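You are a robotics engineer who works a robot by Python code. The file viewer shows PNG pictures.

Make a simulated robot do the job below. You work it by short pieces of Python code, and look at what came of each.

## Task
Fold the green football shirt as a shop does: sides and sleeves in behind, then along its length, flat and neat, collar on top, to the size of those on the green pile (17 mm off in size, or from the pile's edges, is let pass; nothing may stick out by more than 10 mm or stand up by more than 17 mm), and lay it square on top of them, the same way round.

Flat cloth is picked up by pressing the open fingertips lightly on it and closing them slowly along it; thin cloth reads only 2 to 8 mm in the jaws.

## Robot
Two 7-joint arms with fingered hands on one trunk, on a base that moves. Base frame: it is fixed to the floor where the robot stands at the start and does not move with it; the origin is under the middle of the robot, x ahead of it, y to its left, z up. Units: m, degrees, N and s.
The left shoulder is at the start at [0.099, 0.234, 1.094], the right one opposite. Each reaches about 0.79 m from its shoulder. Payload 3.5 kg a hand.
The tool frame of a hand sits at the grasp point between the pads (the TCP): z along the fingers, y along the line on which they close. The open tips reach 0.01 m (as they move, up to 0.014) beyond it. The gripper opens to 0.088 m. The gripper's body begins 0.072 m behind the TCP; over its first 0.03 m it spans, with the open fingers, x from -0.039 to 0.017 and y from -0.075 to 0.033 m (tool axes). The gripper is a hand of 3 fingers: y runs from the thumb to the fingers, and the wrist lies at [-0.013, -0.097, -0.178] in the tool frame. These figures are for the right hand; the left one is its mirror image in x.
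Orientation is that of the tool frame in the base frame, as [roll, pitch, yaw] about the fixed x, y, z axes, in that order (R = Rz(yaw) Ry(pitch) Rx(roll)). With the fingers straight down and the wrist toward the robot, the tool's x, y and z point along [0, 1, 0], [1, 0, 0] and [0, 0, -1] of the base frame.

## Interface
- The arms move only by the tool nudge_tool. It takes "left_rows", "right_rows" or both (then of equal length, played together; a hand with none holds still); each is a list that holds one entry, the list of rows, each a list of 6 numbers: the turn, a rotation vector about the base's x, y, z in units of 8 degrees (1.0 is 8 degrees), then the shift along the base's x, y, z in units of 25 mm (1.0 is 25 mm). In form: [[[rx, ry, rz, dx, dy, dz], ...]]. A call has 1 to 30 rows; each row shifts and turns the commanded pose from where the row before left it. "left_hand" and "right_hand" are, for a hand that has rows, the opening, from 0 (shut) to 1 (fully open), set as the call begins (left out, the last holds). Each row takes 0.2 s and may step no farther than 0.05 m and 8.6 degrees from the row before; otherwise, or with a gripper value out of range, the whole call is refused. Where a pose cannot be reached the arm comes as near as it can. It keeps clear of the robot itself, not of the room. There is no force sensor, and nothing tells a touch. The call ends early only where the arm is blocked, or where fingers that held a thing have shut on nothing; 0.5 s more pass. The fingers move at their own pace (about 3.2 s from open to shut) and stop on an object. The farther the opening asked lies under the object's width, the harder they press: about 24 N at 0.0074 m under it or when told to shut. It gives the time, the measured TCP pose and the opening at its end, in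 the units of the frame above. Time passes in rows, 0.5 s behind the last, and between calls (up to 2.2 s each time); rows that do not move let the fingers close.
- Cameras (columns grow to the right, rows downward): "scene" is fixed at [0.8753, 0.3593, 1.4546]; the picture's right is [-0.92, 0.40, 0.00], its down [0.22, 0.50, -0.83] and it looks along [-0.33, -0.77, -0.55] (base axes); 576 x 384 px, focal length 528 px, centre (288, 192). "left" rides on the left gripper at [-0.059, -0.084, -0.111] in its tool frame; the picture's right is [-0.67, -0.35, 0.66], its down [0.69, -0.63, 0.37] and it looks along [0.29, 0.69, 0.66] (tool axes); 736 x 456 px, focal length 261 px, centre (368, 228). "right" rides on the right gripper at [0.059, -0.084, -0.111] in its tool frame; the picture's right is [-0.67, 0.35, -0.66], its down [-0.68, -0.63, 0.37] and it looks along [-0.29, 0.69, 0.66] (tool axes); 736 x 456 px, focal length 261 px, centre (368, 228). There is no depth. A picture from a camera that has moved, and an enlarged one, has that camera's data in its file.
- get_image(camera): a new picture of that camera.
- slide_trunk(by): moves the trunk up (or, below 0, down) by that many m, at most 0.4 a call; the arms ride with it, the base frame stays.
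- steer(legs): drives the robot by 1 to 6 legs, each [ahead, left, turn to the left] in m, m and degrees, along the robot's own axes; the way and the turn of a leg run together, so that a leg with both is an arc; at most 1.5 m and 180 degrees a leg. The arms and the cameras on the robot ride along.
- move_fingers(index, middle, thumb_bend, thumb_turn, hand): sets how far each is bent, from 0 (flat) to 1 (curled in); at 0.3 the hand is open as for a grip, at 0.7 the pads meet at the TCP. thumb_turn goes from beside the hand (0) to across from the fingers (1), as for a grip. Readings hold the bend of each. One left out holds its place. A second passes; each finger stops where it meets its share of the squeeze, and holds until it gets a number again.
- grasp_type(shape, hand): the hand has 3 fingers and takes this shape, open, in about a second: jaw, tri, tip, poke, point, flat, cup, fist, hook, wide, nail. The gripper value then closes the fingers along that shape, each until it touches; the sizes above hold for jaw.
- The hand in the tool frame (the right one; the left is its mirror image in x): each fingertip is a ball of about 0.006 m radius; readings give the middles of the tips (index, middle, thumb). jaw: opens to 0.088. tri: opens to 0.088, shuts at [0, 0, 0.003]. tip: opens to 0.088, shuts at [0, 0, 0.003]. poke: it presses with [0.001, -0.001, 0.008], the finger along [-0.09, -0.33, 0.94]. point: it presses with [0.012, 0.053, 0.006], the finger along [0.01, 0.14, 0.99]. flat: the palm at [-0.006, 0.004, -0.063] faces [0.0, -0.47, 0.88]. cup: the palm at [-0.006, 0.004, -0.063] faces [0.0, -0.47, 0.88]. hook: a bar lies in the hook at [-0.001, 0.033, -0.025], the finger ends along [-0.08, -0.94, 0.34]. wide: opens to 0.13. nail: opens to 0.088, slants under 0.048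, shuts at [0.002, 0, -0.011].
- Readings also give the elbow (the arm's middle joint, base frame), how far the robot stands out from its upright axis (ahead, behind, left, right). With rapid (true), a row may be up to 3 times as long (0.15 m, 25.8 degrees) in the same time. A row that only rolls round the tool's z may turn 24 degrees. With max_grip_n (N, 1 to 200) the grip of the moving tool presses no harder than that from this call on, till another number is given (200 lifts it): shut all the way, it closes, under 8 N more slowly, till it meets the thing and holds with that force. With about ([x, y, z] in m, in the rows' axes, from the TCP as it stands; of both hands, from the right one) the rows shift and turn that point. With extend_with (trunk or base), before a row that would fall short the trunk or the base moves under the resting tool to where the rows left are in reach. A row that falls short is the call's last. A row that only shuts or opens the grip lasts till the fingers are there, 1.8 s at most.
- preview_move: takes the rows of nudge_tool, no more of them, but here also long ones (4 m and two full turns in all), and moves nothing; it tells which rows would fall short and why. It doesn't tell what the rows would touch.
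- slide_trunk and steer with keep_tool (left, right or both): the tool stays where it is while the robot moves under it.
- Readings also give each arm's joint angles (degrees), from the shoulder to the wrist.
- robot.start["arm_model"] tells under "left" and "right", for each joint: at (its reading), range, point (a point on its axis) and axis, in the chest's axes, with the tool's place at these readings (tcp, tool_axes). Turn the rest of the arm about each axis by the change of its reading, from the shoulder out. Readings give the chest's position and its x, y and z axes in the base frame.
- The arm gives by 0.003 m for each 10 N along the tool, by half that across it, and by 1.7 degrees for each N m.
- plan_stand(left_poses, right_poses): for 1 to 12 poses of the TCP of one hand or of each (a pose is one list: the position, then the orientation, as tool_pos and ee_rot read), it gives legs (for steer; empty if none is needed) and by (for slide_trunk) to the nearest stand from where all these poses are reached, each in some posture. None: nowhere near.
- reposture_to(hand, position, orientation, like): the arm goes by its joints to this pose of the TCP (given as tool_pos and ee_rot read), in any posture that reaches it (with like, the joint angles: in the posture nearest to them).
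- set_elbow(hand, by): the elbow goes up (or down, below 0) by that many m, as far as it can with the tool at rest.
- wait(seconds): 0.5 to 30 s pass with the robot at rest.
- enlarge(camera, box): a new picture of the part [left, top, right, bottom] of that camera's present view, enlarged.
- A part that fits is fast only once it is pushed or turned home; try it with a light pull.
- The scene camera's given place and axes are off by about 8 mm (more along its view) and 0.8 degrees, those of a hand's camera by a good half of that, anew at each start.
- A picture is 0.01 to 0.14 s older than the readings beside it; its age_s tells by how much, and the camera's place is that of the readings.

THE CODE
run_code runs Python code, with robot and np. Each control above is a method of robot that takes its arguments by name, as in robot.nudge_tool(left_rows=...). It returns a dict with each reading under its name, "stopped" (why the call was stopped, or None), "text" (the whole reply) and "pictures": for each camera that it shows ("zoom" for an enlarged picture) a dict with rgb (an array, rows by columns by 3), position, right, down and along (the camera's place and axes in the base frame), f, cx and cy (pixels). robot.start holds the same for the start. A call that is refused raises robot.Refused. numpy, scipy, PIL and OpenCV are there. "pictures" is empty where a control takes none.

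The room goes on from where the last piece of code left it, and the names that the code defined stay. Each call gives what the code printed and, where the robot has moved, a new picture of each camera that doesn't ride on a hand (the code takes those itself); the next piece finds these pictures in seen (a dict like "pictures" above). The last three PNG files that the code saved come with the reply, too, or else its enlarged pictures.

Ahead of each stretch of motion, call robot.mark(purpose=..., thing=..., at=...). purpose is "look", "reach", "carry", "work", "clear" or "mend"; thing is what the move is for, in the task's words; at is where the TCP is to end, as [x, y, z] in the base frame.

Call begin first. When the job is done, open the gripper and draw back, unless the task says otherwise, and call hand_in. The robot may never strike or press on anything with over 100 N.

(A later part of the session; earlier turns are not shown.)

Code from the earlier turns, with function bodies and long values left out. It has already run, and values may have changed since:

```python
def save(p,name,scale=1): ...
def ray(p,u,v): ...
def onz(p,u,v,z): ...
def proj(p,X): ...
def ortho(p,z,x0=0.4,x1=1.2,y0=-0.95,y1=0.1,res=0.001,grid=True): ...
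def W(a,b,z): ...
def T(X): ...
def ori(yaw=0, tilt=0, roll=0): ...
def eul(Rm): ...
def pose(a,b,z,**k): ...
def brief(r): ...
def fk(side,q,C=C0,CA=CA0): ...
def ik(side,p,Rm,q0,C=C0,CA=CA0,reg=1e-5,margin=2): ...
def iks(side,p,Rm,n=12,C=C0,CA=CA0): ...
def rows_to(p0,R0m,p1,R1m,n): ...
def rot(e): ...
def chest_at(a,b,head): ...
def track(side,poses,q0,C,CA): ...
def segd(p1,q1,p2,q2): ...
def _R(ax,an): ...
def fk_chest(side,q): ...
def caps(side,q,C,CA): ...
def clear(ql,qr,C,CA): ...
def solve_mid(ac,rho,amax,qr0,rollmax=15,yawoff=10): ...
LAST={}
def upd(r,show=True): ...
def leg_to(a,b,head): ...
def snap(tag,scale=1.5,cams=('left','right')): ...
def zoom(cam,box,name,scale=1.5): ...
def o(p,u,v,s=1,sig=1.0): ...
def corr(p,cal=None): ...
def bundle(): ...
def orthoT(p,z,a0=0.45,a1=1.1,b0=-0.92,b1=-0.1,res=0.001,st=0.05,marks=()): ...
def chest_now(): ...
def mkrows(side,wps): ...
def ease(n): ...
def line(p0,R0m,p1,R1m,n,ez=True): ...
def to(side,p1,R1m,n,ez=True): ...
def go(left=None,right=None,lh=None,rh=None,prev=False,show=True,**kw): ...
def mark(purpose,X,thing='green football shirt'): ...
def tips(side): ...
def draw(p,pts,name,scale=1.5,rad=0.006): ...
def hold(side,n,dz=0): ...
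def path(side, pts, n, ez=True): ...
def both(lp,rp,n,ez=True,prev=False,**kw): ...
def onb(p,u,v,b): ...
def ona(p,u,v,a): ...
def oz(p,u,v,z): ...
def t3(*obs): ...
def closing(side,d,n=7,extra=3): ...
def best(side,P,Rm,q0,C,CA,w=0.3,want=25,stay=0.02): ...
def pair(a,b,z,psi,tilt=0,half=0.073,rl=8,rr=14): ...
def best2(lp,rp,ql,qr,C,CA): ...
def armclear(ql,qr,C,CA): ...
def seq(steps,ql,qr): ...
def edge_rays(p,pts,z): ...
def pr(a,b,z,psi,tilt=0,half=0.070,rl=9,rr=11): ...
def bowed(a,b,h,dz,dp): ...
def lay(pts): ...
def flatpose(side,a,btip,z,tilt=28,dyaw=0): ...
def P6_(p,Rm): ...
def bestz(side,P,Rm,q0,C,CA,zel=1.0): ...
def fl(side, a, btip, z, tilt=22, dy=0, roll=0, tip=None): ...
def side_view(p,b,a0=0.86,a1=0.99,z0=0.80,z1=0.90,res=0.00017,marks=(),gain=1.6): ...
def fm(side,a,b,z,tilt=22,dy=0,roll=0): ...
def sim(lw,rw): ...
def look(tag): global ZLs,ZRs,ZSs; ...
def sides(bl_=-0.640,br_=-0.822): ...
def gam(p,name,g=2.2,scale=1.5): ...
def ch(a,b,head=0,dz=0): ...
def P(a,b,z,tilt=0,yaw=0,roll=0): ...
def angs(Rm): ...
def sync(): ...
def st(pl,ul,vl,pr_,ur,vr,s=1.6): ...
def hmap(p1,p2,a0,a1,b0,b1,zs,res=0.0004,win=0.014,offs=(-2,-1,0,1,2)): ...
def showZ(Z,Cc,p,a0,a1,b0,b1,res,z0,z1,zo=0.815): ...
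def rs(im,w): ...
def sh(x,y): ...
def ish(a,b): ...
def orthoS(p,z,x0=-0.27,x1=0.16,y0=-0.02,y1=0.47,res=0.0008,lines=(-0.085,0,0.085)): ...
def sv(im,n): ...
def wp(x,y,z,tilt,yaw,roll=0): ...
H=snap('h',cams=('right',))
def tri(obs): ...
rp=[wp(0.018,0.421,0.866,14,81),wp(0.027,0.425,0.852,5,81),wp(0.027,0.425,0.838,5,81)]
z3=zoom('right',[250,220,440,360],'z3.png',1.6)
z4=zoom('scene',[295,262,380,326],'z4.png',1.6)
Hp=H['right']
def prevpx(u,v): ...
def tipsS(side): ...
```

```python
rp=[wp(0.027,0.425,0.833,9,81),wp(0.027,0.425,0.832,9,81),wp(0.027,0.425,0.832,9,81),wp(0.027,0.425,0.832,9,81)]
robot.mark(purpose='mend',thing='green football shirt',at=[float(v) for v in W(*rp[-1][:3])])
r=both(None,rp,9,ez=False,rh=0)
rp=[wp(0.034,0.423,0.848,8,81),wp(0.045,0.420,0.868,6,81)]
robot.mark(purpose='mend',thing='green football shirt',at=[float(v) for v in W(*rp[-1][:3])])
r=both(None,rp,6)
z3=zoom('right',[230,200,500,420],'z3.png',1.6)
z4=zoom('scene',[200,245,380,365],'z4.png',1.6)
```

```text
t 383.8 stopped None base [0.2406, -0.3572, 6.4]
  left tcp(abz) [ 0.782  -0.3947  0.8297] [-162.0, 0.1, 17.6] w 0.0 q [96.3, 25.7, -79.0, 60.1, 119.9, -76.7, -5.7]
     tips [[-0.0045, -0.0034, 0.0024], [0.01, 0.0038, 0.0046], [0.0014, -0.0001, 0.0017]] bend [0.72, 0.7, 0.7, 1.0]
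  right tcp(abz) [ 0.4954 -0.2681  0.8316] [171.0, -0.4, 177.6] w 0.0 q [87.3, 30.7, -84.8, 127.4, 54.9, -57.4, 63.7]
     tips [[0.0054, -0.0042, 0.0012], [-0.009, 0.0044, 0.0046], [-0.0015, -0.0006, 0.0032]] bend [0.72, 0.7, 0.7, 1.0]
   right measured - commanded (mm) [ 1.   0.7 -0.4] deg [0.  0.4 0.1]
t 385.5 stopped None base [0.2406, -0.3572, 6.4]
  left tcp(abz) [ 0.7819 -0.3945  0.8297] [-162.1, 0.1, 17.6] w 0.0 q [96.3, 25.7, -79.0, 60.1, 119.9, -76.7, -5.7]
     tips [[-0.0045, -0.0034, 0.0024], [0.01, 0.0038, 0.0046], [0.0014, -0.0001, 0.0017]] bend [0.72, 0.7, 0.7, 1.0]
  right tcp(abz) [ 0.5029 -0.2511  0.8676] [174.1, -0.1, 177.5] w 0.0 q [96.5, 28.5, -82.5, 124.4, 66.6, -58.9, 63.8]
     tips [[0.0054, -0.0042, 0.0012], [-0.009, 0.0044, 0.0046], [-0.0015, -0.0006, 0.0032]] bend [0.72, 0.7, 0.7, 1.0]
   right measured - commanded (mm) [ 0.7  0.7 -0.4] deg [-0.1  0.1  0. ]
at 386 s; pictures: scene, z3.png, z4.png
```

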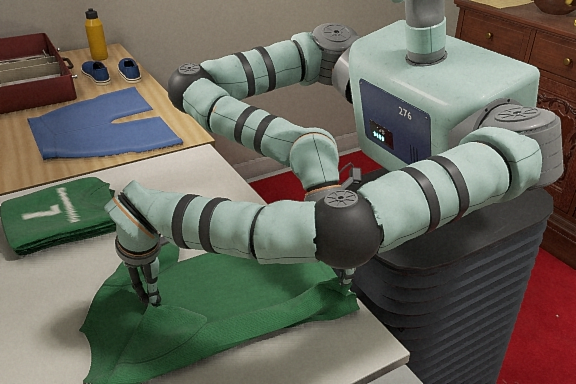

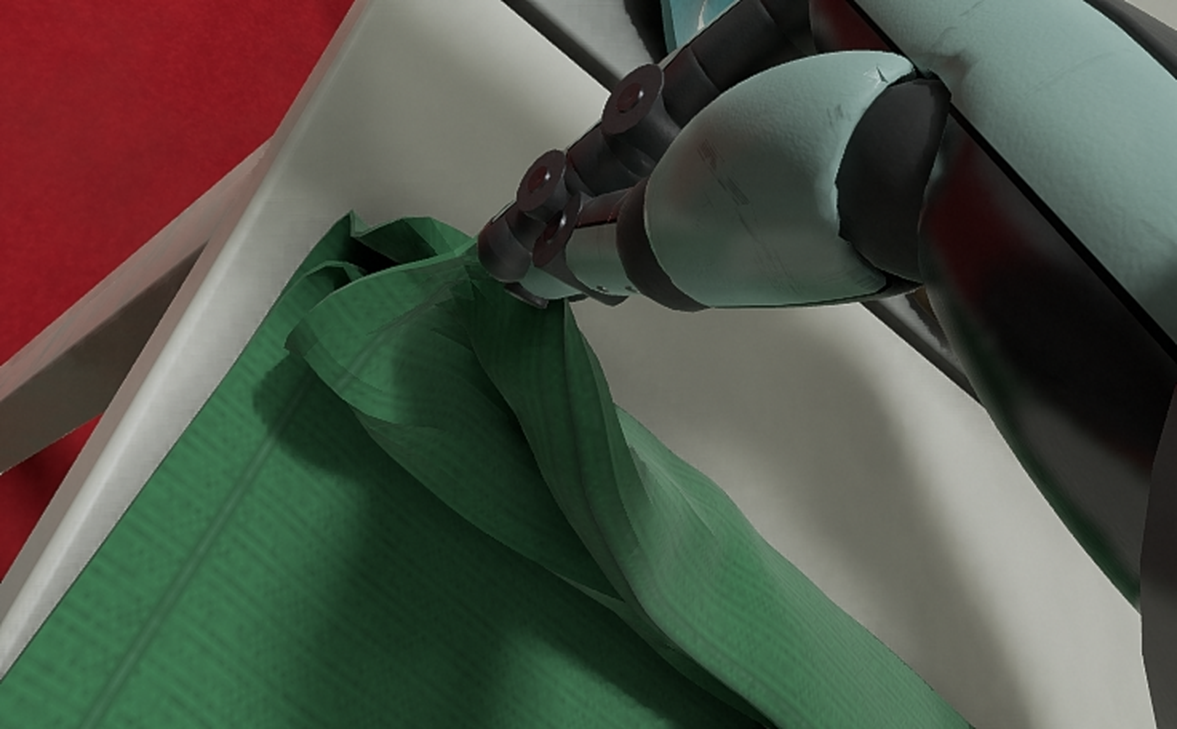

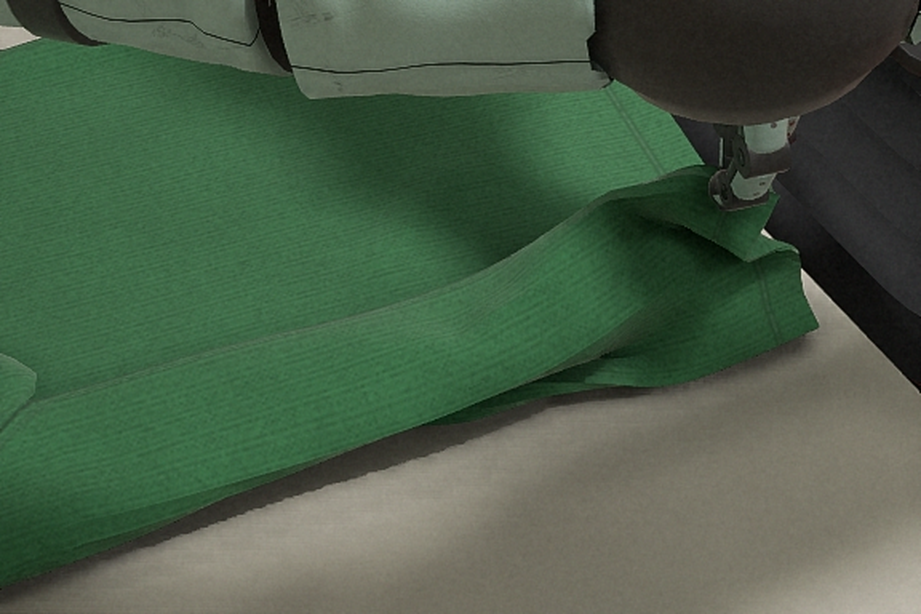

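```python
lp=[wp(-0.02,0.121,0.875,-12,-78),wp(0.025,0.118,0.935,-5,-77),wp(0.060,0.114,0.978,0,-76)]
rp=[wp(0.046,0.421,0.888,4,81),wp(0.045,0.422,0.910,2,81),wp(0.044,0.423,0.926,0,81)]
r=both(lp,rp,11,prev=True)
lp2=lp+[wp(0.096,0.118,0.943,2,-75),wp(0.05,0.12,0.921,-5,-76),wp(-0.005,0.121,0.881,-12,-77),wp(-0.052,0.122,0.830,-18,-79)]
rp2=rp+[wp(0.096,0.428,0.874,-4,81),wp(0.07,0.429,0.868,8,81),wp(0.04,0.43,0.85,22,81),wp(0.017,0.43,0.824,35,81)]
r=both(lp2,rp2,28,prev=True)
```

```text
every row is in reach
left fingertips at the last pose, as now bent (base frame): [[0.829, -0.191, 0.976], [0.845, -0.192, 0.973], [0.836, -0.191, 0.976]]
right fingertips at the last pose, as now bent (base frame): [[0.52, -0.198, 0.924], [0.534, -0.19, 0.92], [0.527, -0.195, 0.922]]
every row is in reach
left fingertips at the last pose, as now bent (base frame): [[0.816, -0.302, 0.829], [0.832, -0.303, 0.824], [0.823, -0.302, 0.828]]
right fingertips at the last pose, as now bent (base frame): [[0.511, -0.223, 0.82], [0.526, -0.215, 0.822], [0.519, -0.22, 0.821]]
at 386 s; pictures: scene
```

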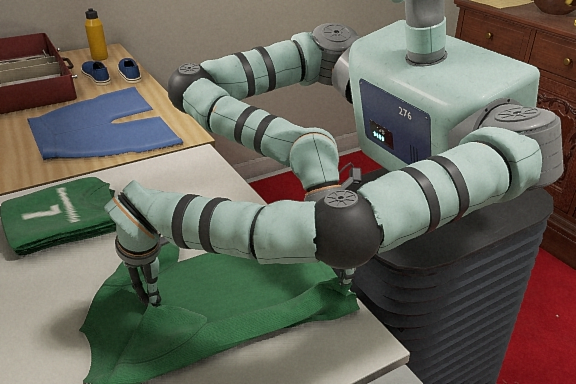

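```python
robot.mark(purpose='mend',thing='green football shirt',at=[float(v) for v in W(*rp[-1][:3])])
r=both(lp,rp,12)
H=snap('h')
z4=zoom('scene',[20,170,380,384],'z4.png',1.8)
```

```text
t 389.1 stopped None base [0.2406, -0.3572, 6.4]
  left tcp(abz) [ 0.8073 -0.2848  0.9777] [-179.9, 0.0, 20.7] w 0.0 q [95.9, 51.4, -64.8, 73.3, 134.5, -79.4, -13.4]
     tips [[-0.0046, -0.0026, 0.0014], [0.01, 0.0038, 0.0046], [0.0014, -0.0001, 0.0017]] bend [0.72, 0.7, 0.7, 1.0]
  right tcp(abz) [ 0.4994 -0.2522  0.9259] [179.8, -0.2, 177.5] w 0.0 q [109.0, 29.4, -79.1, 123.0, 85.8, -61.5, 62.3]
     tips [[0.0054, -0.0042, 0.0012], [-0.009, 0.0044, 0.0046], [-0.0015, -0.0006, 0.0032]] bend [0.73, 0.7, 0.7, 1.0]
   left measured - commanded (mm) [ 0.6  0.1 -0.3] deg [0.1 0.  0.2]
   right measured - commanded (mm) [ 0.3  0.2 -0.1] deg [ 0.2  0.2 -0. ]
at 389 s; pictures: scene, left_h.png, right_h.png, z4.png
```

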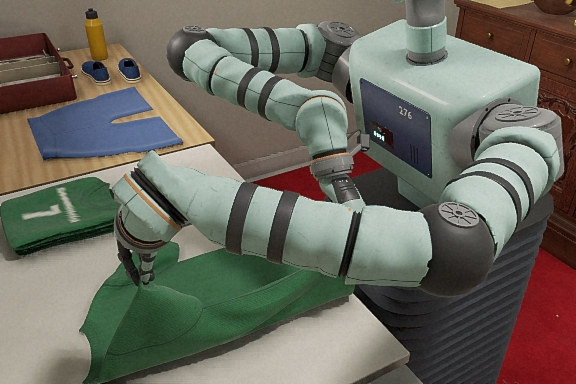

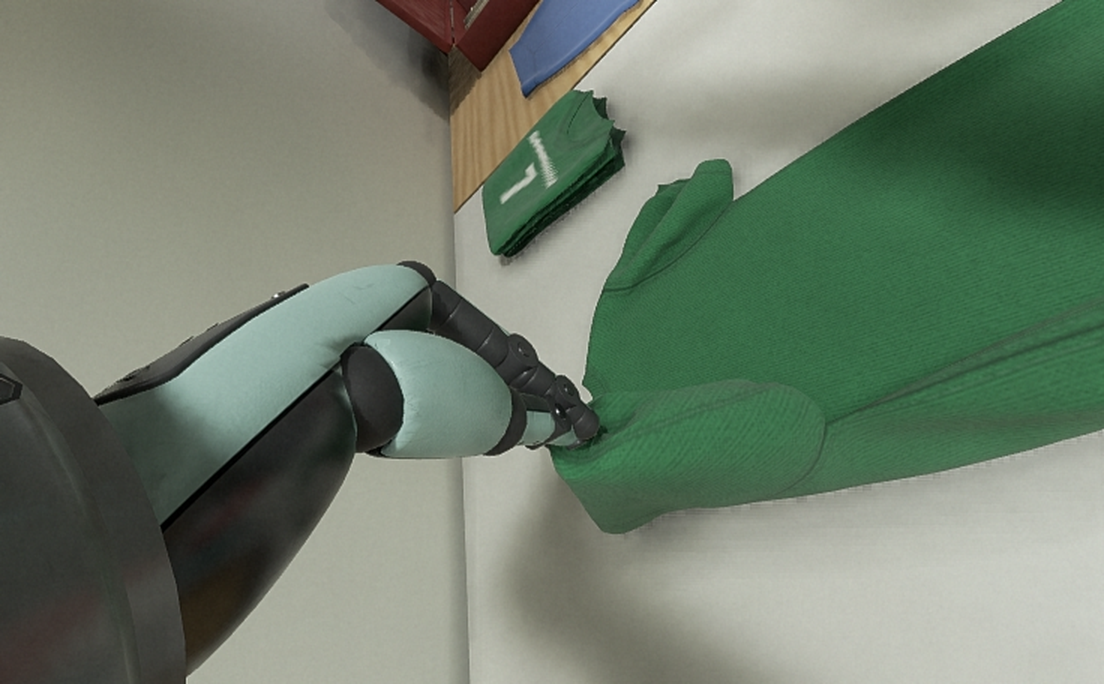

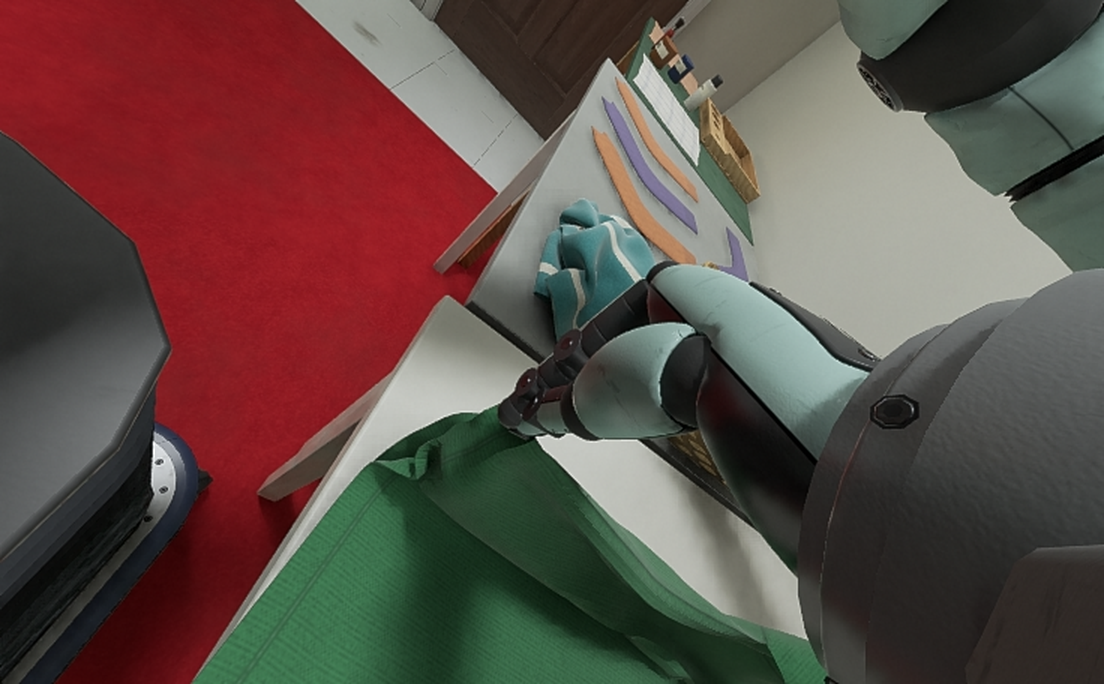

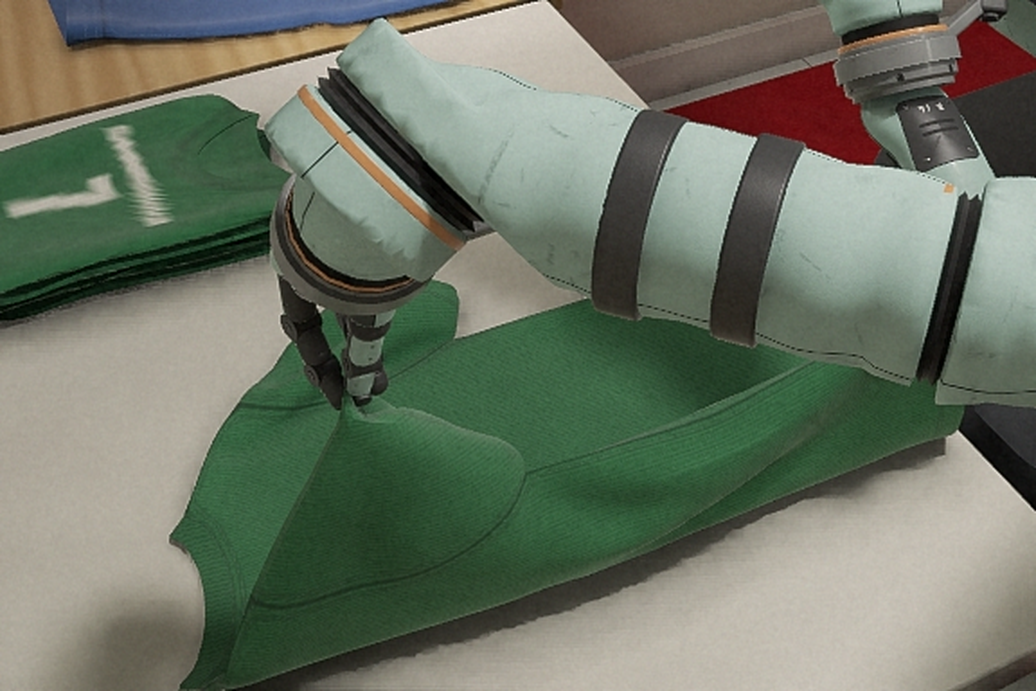

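```python
z3=zoom('right',[220,250,560,456],'z3.png',1.6)
z5=zoom('right',[235,260,360,340],'z5.png',1.6)
```

```text
at 389 s; pictures: z3.png, z5.png
```

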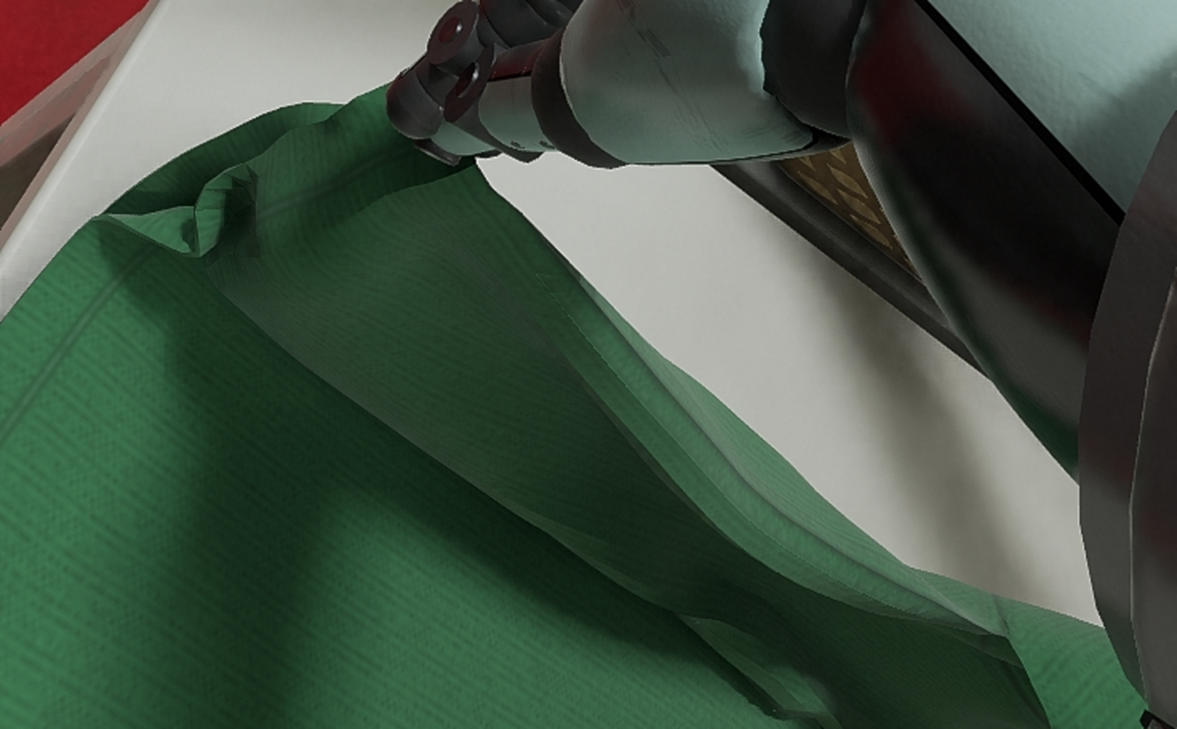

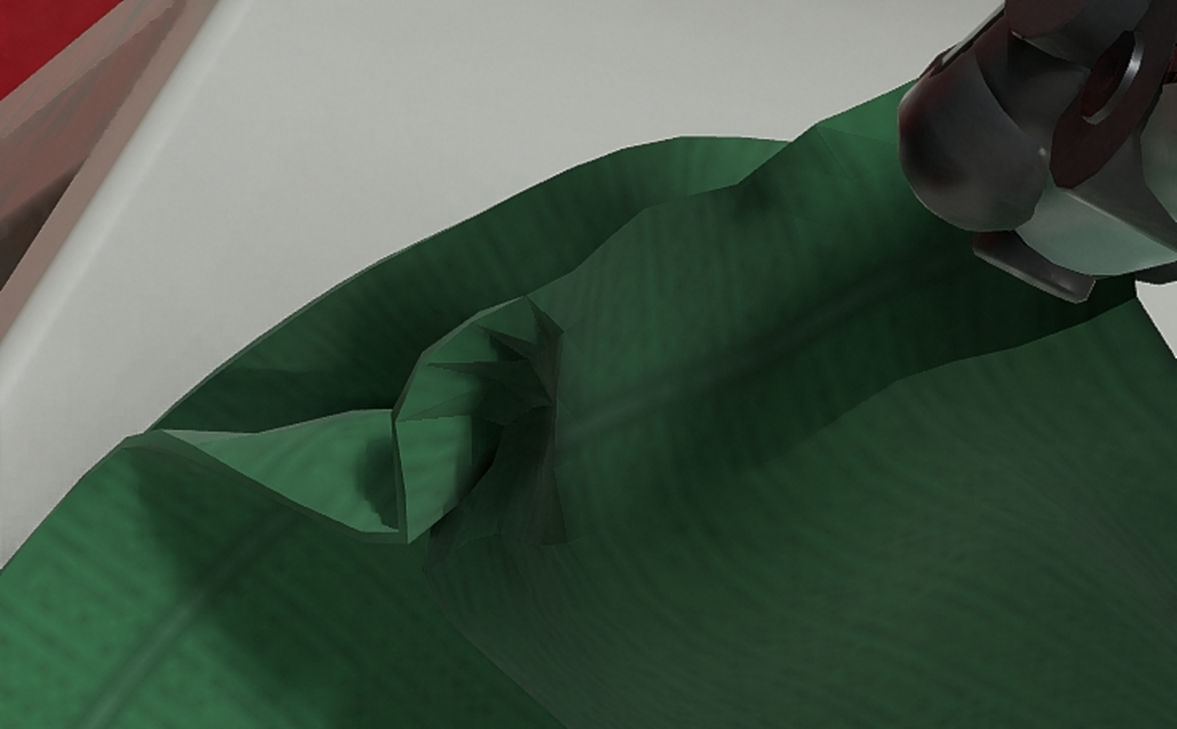

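```python
lp=[wp(0.052,0.111,0.988,0,-76)]
rp=[wp(0.018,0.423,0.956,0,81)]
robot.mark(purpose='mend',thing='green football shirt',at=[float(v) for v in W(*rp[-1][:3])])
r=both(lp,rp,5,show=False)
z3=zoom('right',[220,250,560,456],'z3.png',1.6)
z4=zoom('scene',[20,170,380,384],'z4.png',1.8)
```

```text
at 391 s; pictures: scene, z3.png, z4.png
```

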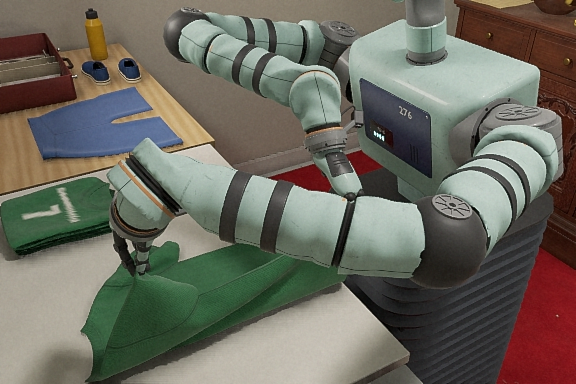

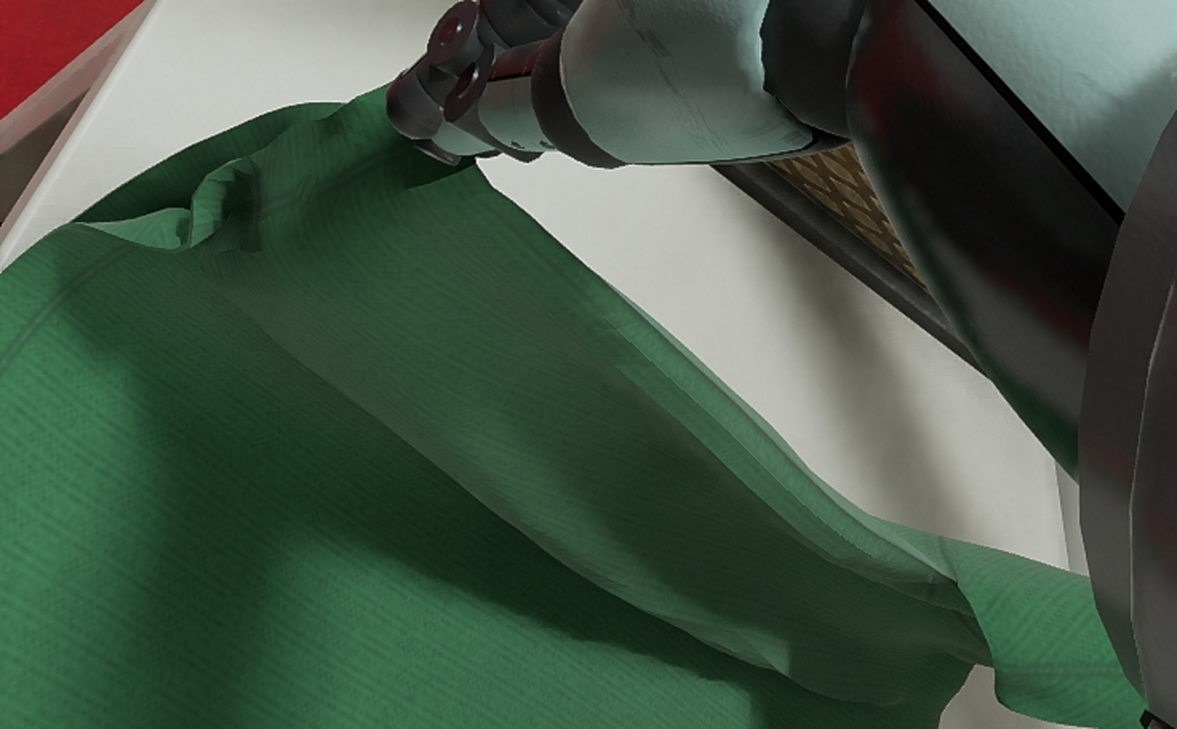

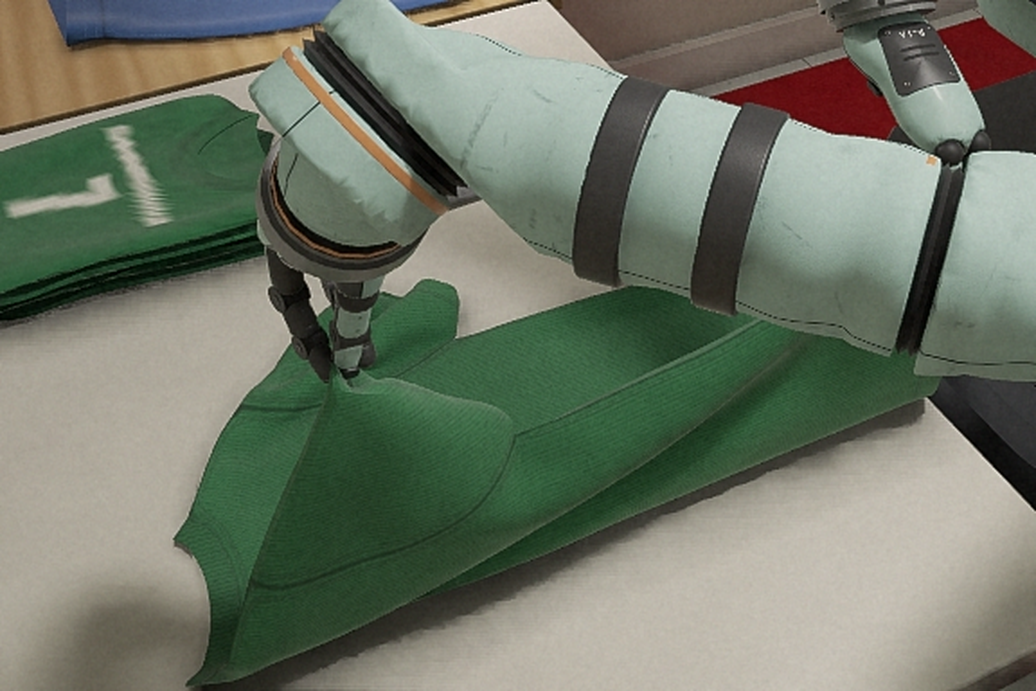

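```python
lp=[wp(0.078,0.115,0.963,1,-76),wp(0.106,0.118,0.936,3,-75)]
rp=[wp(0.062,0.427,0.911,-2,81),wp(0.108,0.430,0.864,-5,81)]
robot.mark(purpose='work',thing='green football shirt',at=[float(v) for v in W(*rp[-1][:3])])
r=both(lp,rp,10,show=False)
H=snap('h')
z4=zoom('scene',[20,170,380,384],'z4.png',1.8)
```

```text
at 395 s; pictures: scene, left_h.png, right_h.png, z4.png
```

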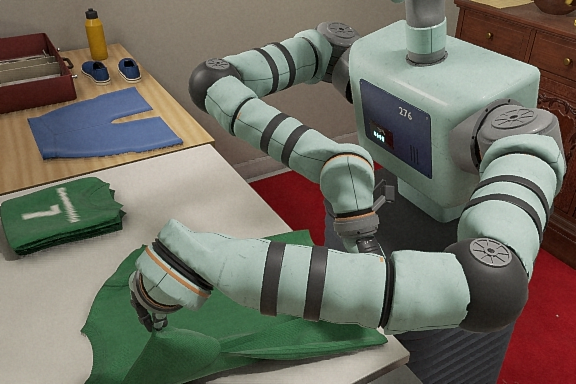

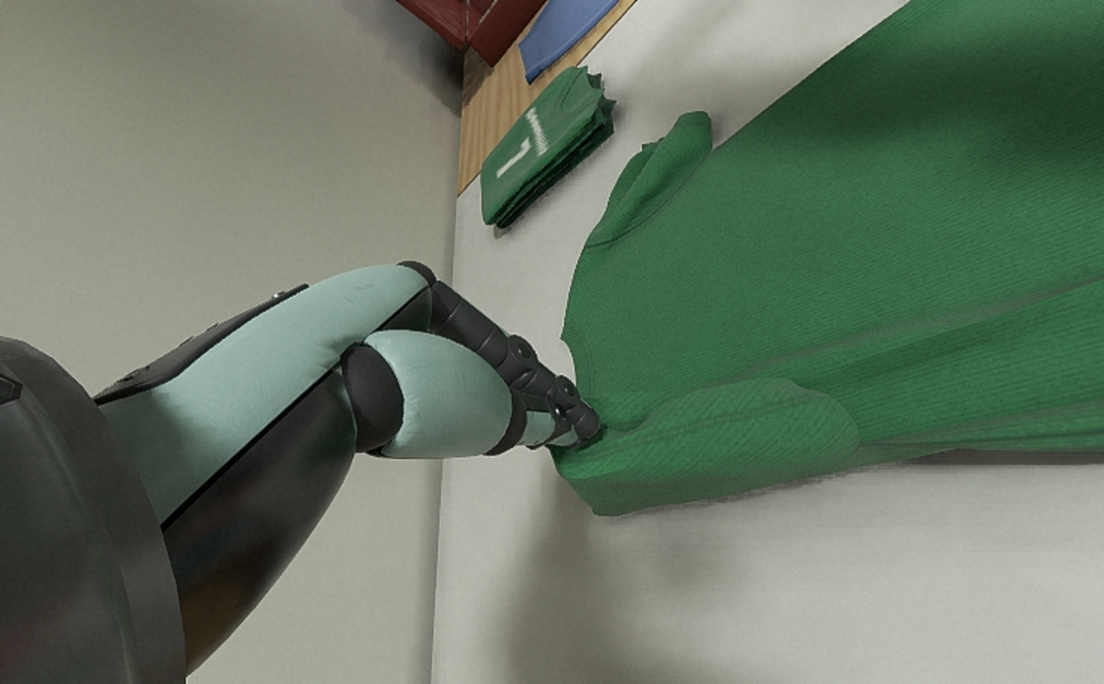

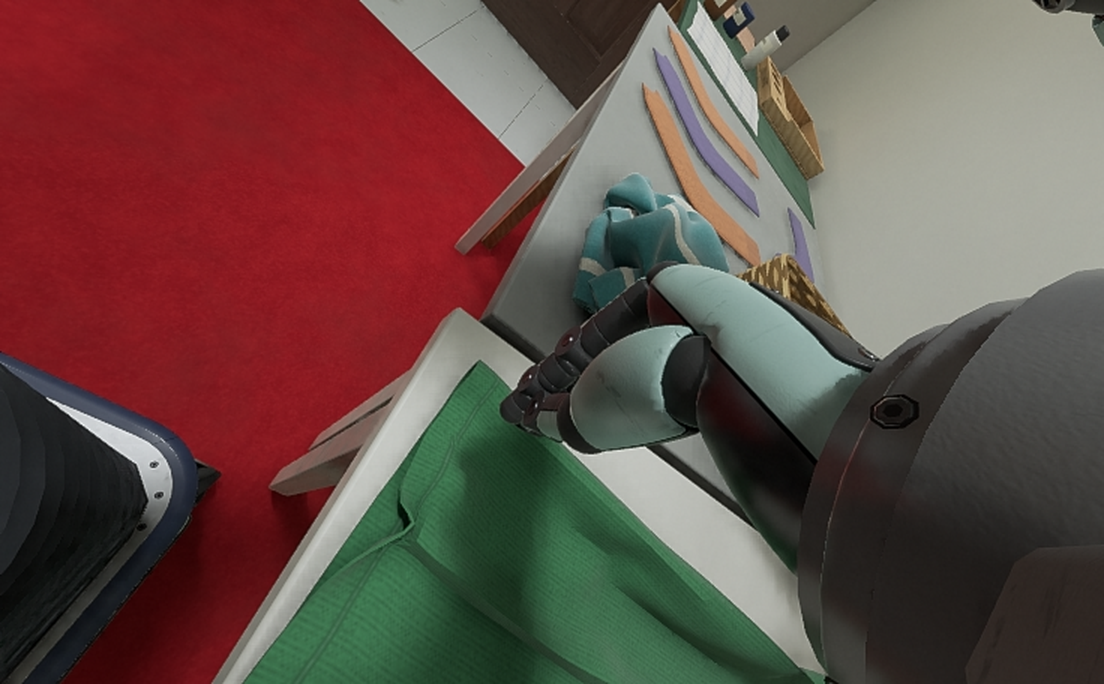

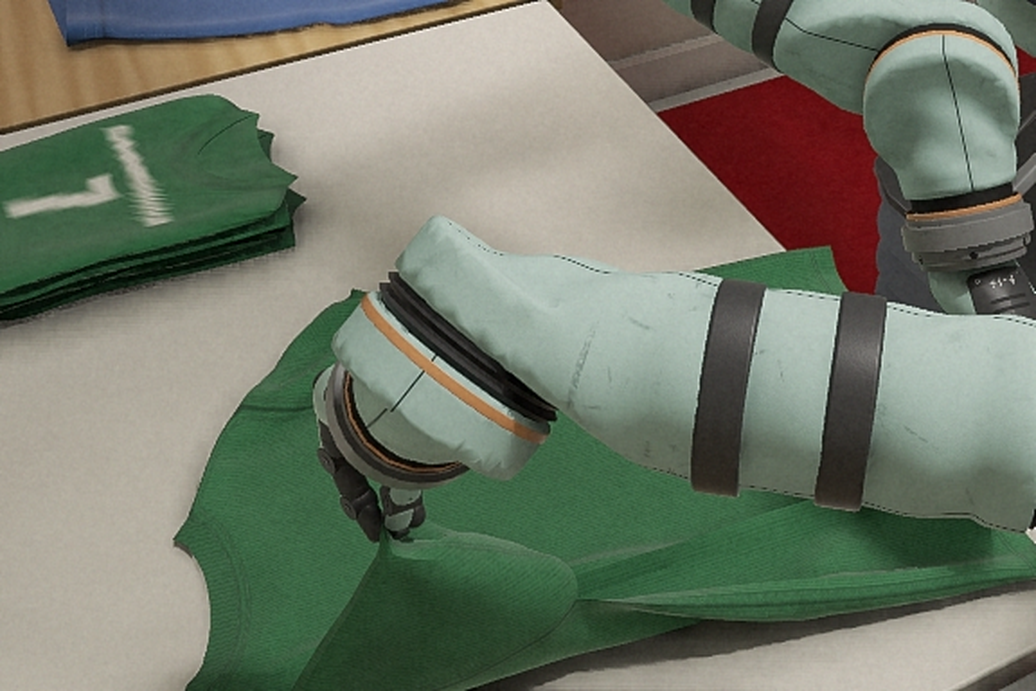

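```python
z3=zoom('right',[190,220,560,456],'z3.png',1.6)
z5=zoom('scene',[230,290,410,384],'z5.png',1.8)
sv(orthoS(H['right'],0.803,x0=-0.1,x1=0.2,y0=0.2,y1=0.48,res=0.0004,lines=(0,0.05,0.1,0.15)),'o1.png')
print(LAST['right_gripper_width'],LAST['right_bend'])
```

```text
0.0 [0.73, 0.71, 0.7, 1.0]
at 395 s; pictures: z3.png, z5.png, o1.png
```

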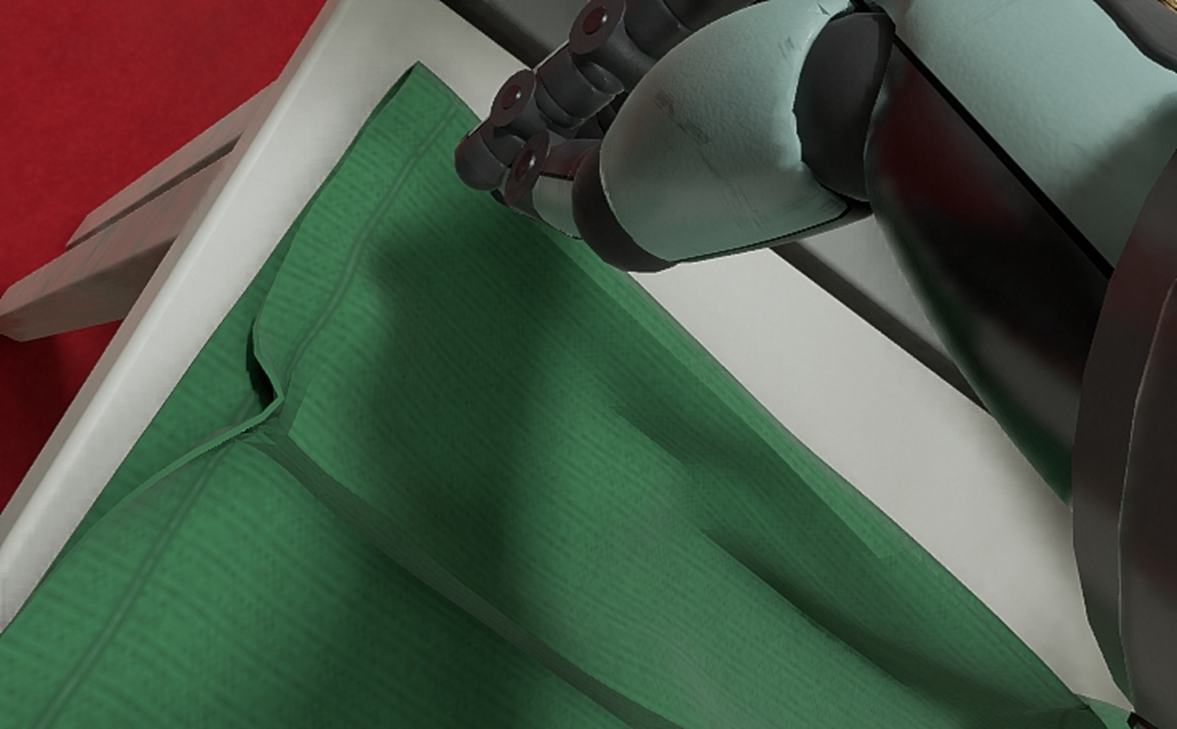

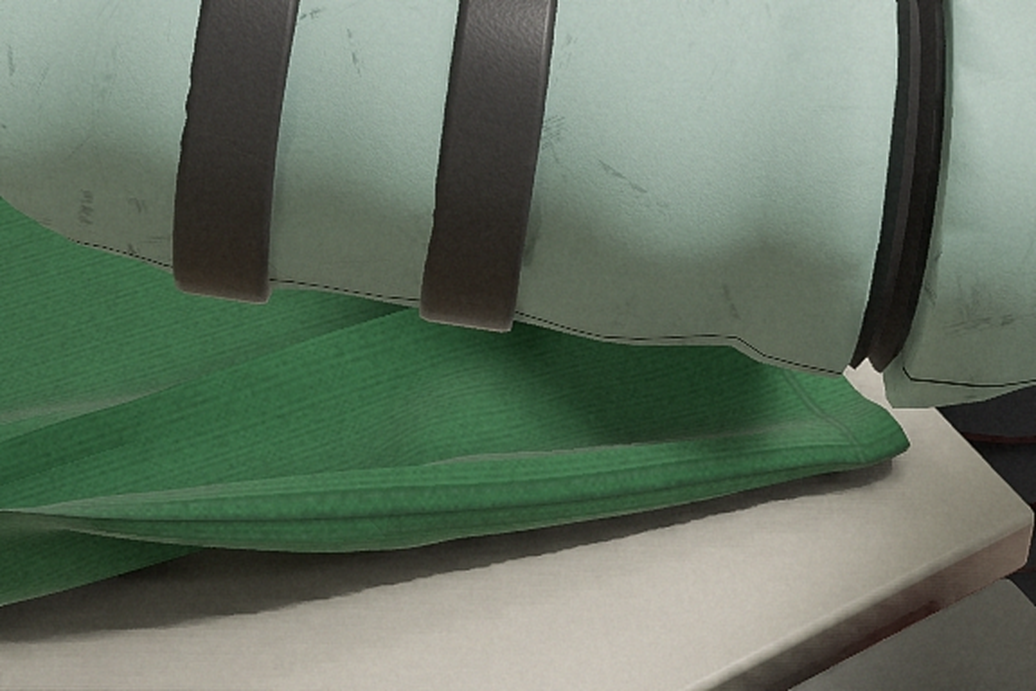

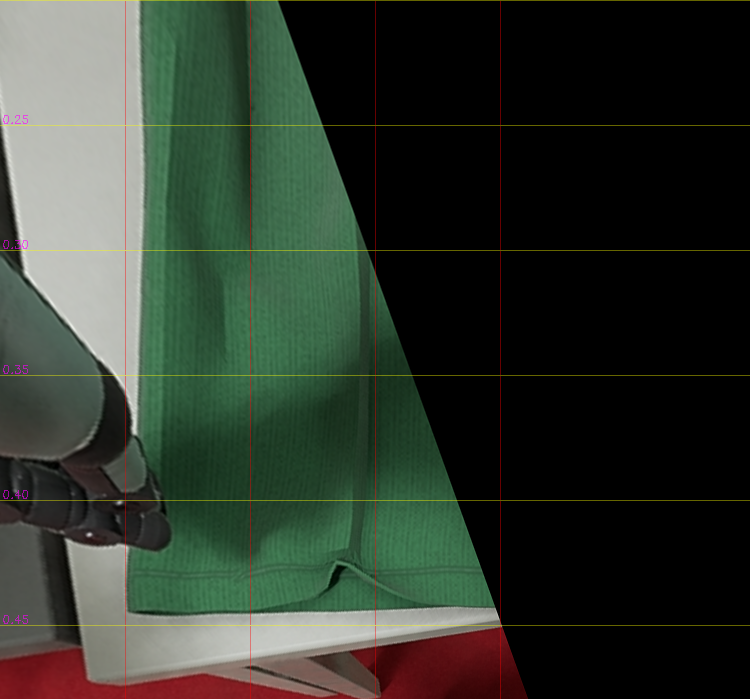

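```python
def rayS(p,u,v,zs=(0.80,0.81,0.82,0.83,0.84)):
    out=[]
    for z_ in zs:
        X=oz(p,u,v,z_); out.append((z_,*np.round(ish(X[0],X[1]),3)))
    return [tuple(float(k) for k in o) for o in out]
for nm,pts in dict(seam=[(450,505),(700,480),(800,468),(860,460)],low=[(400,548),(700,500),(800,478),(890,457)],top=[(450,458),(700,432),(800,422)],shadow=[(450,575),(700,528),(880,485)],corner=[(908,445)]).items():
    for u,v in pts: print(nm,(u,v),rayS(z5,u/1.8,v/1.8,(0.80,0.815,0.83)))
for u,v in [(418,62),(478,118),(640,285),(800,445),(950,580),(1085,705),(275,402)]:
    print('rsil',(u,v),rayS(z3,u/1.6,v/1.6,(0.80,0.815,0.83)))
print(st(z5,908*1.6/1.8,445*1.6/1.8,z3,418,62))
```

```text
seam (450, 505) [(0.8, 0.114, 0.327), (0.815, 0.125, 0.322), (0.83, 0.136, 0.317)]
seam (700, 480) [(0.8, 0.13, 0.394), (0.815, 0.141, 0.387), (0.83, 0.152, 0.38)]
seam (800, 468) [(0.8, 0.135, 0.421), (0.815, 0.146, 0.413), (0.83, 0.157, 0.406)]
seam (860, 460) [(0.8, 0.139, 0.437), (0.815, 0.15, 0.429), (0.83, 0.16, 0.422)]
low (400, 548) [(0.8, 0.122, 0.31), (0.815, 0.133, 0.305), (0.83, 0.144, 0.3)]
low (700, 500) [(0.8, 0.136, 0.39), (0.815, 0.146, 0.384), (0.83, 0.158, 0.377)]
low (800, 478) [(0.8, 0.138, 0.419), (0.815, 0.149, 0.412), (0.83, 0.16, 0.404)]
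low (890, 457) [(0.8, 0.141, 0.445), (0.815, 0.152, 0.437), (0.83, 0.162, 0.429)]
top (450, 458) [(0.8, 0.099, 0.334), (0.815, 0.111, 0.328), (0.83, 0.122, 0.323)]
top (700, 432) [(0.8, 0.115, 0.401), (0.815, 0.126, 0.394), (0.83, 0.138, 0.387)]
top (800, 422) [(0.8, 0.121, 0.428), (0.815, 0.132, 0.421), (0.83, 0.144, 0.413)]
shadow (450, 575) [(0.8, 0.134, 0.318), (0.815, 0.146, 0.313), (0.83, 0.156, 0.308)]
shadow (700, 528) [(0.8, 0.144, 0.386), (0.815, 0.155, 0.38), (0.83, 0.165, 0.373)]
shadow (880, 485) [(0.8, 0.148, 0.438), (0.815, 0.159, 0.43), (0.83, 0.169, 0.422)]
corner (908, 445) [(0.8, 0.139, 0.452), (0.815, 0.15, 0.444), (0.83, 0.16, 0.436)]
rsil (418, 62) [(0.8, 0.15, 0.444), (0.815, 0.141, 0.448), (0.83, 0.131, 0.451)]
rsil (478, 118) [(0.8, 0.15, 0.421), (0.815, 0.141, 0.426), (0.83, 0.131, 0.432)]
rsil (640, 285) [(0.8, 0.146, 0.348), (0.815, 0.137, 0.359), (0.83, 0.128, 0.37)]
rsil (800, 445) [(0.8, 0.143, 0.264), (0.815, 0.134, 0.282), (0.83, 0.125, 0.3)]
rsil (950, 580) [(0.8, 0.144, 0.171), (0.815, 0.134, 0.196), (0.83, 0.126, 0.222)]
rsil (1085, 705) [(0.8, 0.143, 0.069), (0.815, 0.134, 0.103), (0.83, 0.125, 0.137)]
rsil (275, 402) [(0.8, 0.065, 0.425), (0.815, 0.062, 0.43), (0.83, 0.06, 0.435)]
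(array([ 0.4916, -0.149 ,  0.809 ]), [[-1.1, -0.0], [-0.4, -1.2]])
at 395 s; pictures: none, as the robot has not moved
```

```python
lp=[wp(0.07,0.116,0.935,-2,-76),wp(0.025,0.115,0.915,-8,-77)]
rp=[wp(0.108,0.424,0.888,-8,81),wp(0.108,0.418,0.896,-10,81)]
robot.mark(purpose='work',thing='green football shirt',at=[float(v) for v in W(*lp[-1][:3])])
r=both(lp,rp,8,show=False,rh=0.36)
z3=zoom('right',[190,220,560,456],'z3.png',1.6)
z5=zoom('scene',[130,240,410,384],'z5.png',1.8)
```

```text
at 398 s; pictures: scene, z3.png, z5.png
```

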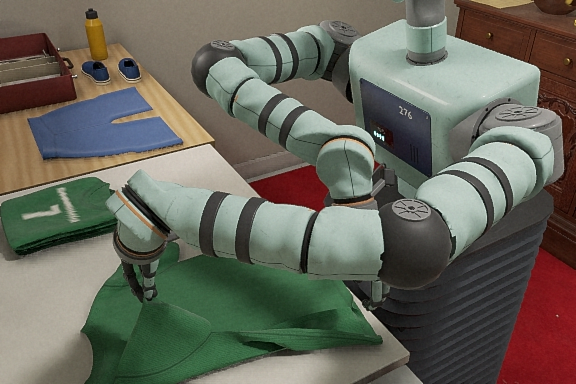

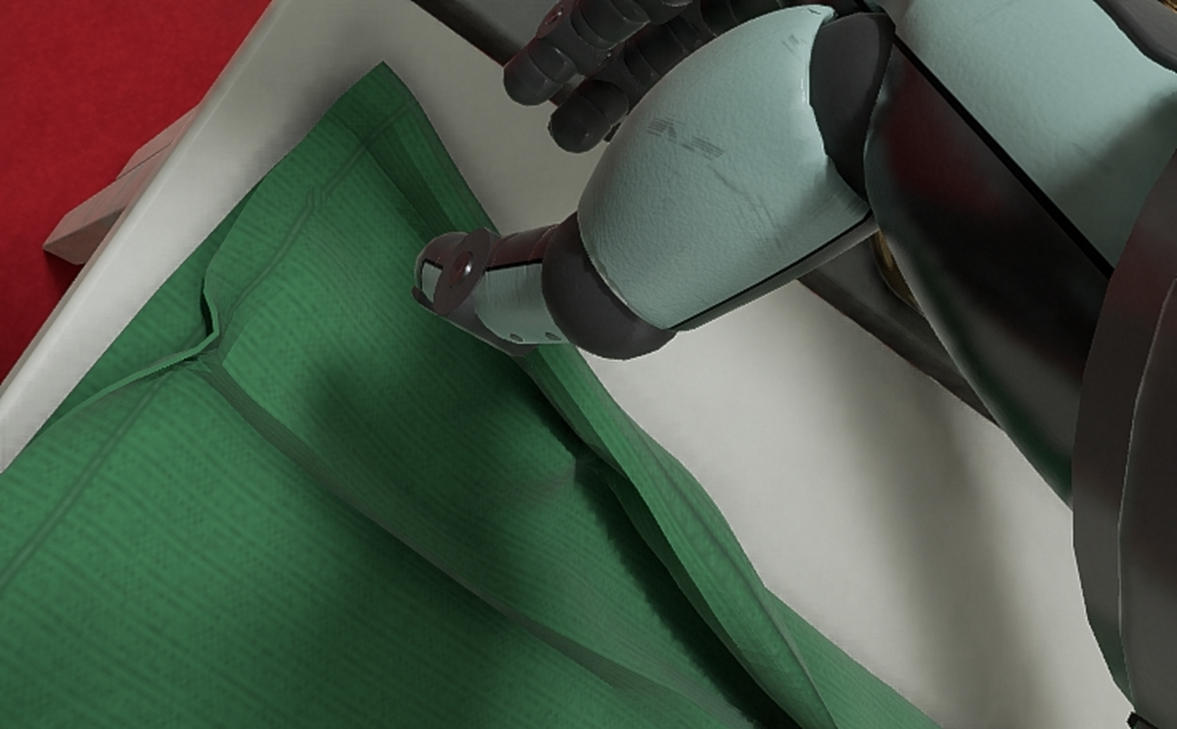

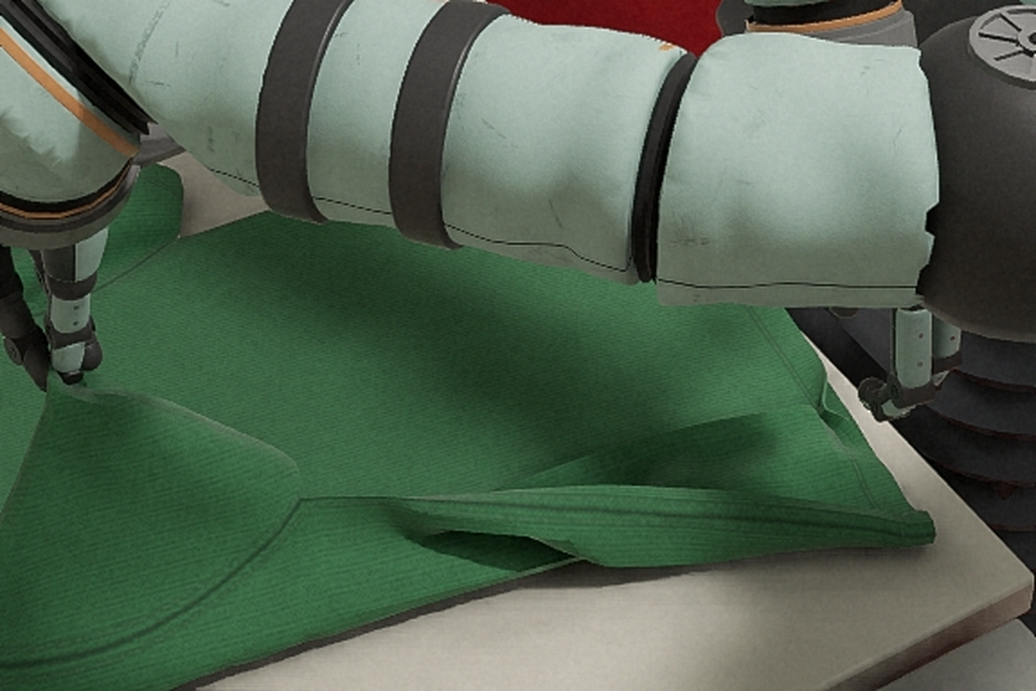

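```python
z6=zoom('scene',[310,310,395,365],'z6.png',1.6)
z7=zoom('right',[270,225,420,345],'z7.png',1.6)
for nm,pts in dict(seam=[(700,520),(800,525),(860,532),(900,538)],low=[(700,562),(800,555),(860,549)],top=[(700,488),(800,498),(860,507)],corner=[(935,538),(930,512)]).items():
    for u,v in pts: print(nm,(u,v),rayS(z5,u/1.8,v/1.8,(0.80,0.815,0.83,0.845)))
for u,v in [(384,62),(412,92),(450,160),(490,222),(590,370),(660,450),(760,585),(365,150),(440,240)]:
    print('rsil',(u,v),rayS(z3,u/1.6,v/1.6,(0.80,0.815,0.83,0.845)))
```

```text
seam (700, 520) [(0.8, 0.094, 0.354), (0.815, 0.106, 0.348), (0.83, 0.118, 0.342), (0.845, 0.13, 0.336)]
seam (800, 525) [(0.8, 0.112, 0.393), (0.815, 0.123, 0.386), (0.83, 0.135, 0.379), (0.845, 0.146, 0.372)]
seam (860, 532) [(0.8, 0.124, 0.415), (0.815, 0.135, 0.408), (0.83, 0.147, 0.4), (0.845, 0.158, 0.393)]
seam (900, 538) [(0.8, 0.133, 0.429), (0.815, 0.144, 0.422), (0.83, 0.155, 0.414), (0.845, 0.166, 0.406)]
low (700, 562) [(0.8, 0.115, 0.345), (0.815, 0.126, 0.339), (0.83, 0.138, 0.334), (0.845, 0.149, 0.328)]
low (800, 555) [(0.8, 0.126, 0.386), (0.815, 0.138, 0.379), (0.83, 0.149, 0.372), (0.845, 0.16, 0.366)]
low (860, 549) [(0.8, 0.132, 0.411), (0.815, 0.143, 0.403), (0.83, 0.154, 0.396), (0.845, 0.166, 0.389)]
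top (700, 488) [(0.8, 0.078, 0.361), (0.815, 0.09, 0.355), (0.83, 0.102, 0.349), (0.845, 0.115, 0.343)]
top (800, 498) [(0.8, 0.098, 0.399), (0.815, 0.11, 0.392), (0.83, 0.122, 0.386), (0.845, 0.134, 0.379)]
top (860, 507) [(0.8, 0.112, 0.421), (0.815, 0.124, 0.414), (0.83, 0.135, 0.406), (0.845, 0.146, 0.399)]
corner (935, 538) [(0.8, 0.138, 0.443), (0.815, 0.149, 0.435), (0.83, 0.16, 0.427), (0.845, 0.171, 0.419)]
corner (930, 512) [(0.8, 0.125, 0.448), (0.815, 0.136, 0.44), (0.83, 0.148, 0.432), (0.845, 0.159, 0.424)]
rsil (384, 62) [(0.8, 0.15, 0.435), (0.815, 0.143, 0.437), (0.83, 0.136, 0.44), (0.845, 0.129, 0.443)]
rsil (412, 92) [(0.8, 0.149, 0.422), (0.815, 0.142, 0.426), (0.83, 0.135, 0.429), (0.845, 0.128, 0.433)]
rsil (450, 160) [(0.8, 0.141, 0.4), (0.815, 0.134, 0.404), (0.83, 0.128, 0.41), (0.845, 0.122, 0.415)]
rsil (490, 222) [(0.8, 0.134, 0.377), (0.815, 0.128, 0.384), (0.83, 0.122, 0.39), (0.845, 0.116, 0.397)]
rsil (590, 370) [(0.8, 0.12, 0.32), (0.815, 0.114, 0.33), (0.83, 0.109, 0.341), (0.845, 0.104, 0.351)]
rsil (660, 450) [(0.8, 0.114, 0.281), (0.815, 0.11, 0.294), (0.83, 0.105, 0.307), (0.845, 0.1, 0.32)]
rsil (760, 585) [(0.8, 0.101, 0.219), (0.815, 0.097, 0.236), (0.83, 0.093, 0.253), (0.845, 0.09, 0.27)]
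rsil (365, 150) [(0.8, 0.126, 0.423), (0.815, 0.12, 0.426), (0.83, 0.115, 0.43), (0.845, 0.109, 0.433)]
rsil (440, 240) [(0.8, 0.12, 0.388), (0.815, 0.115, 0.394), (0.83, 0.11, 0.399), (0.845, 0.105, 0.405)]
at 398 s; pictures: z6.png, z7.png
```

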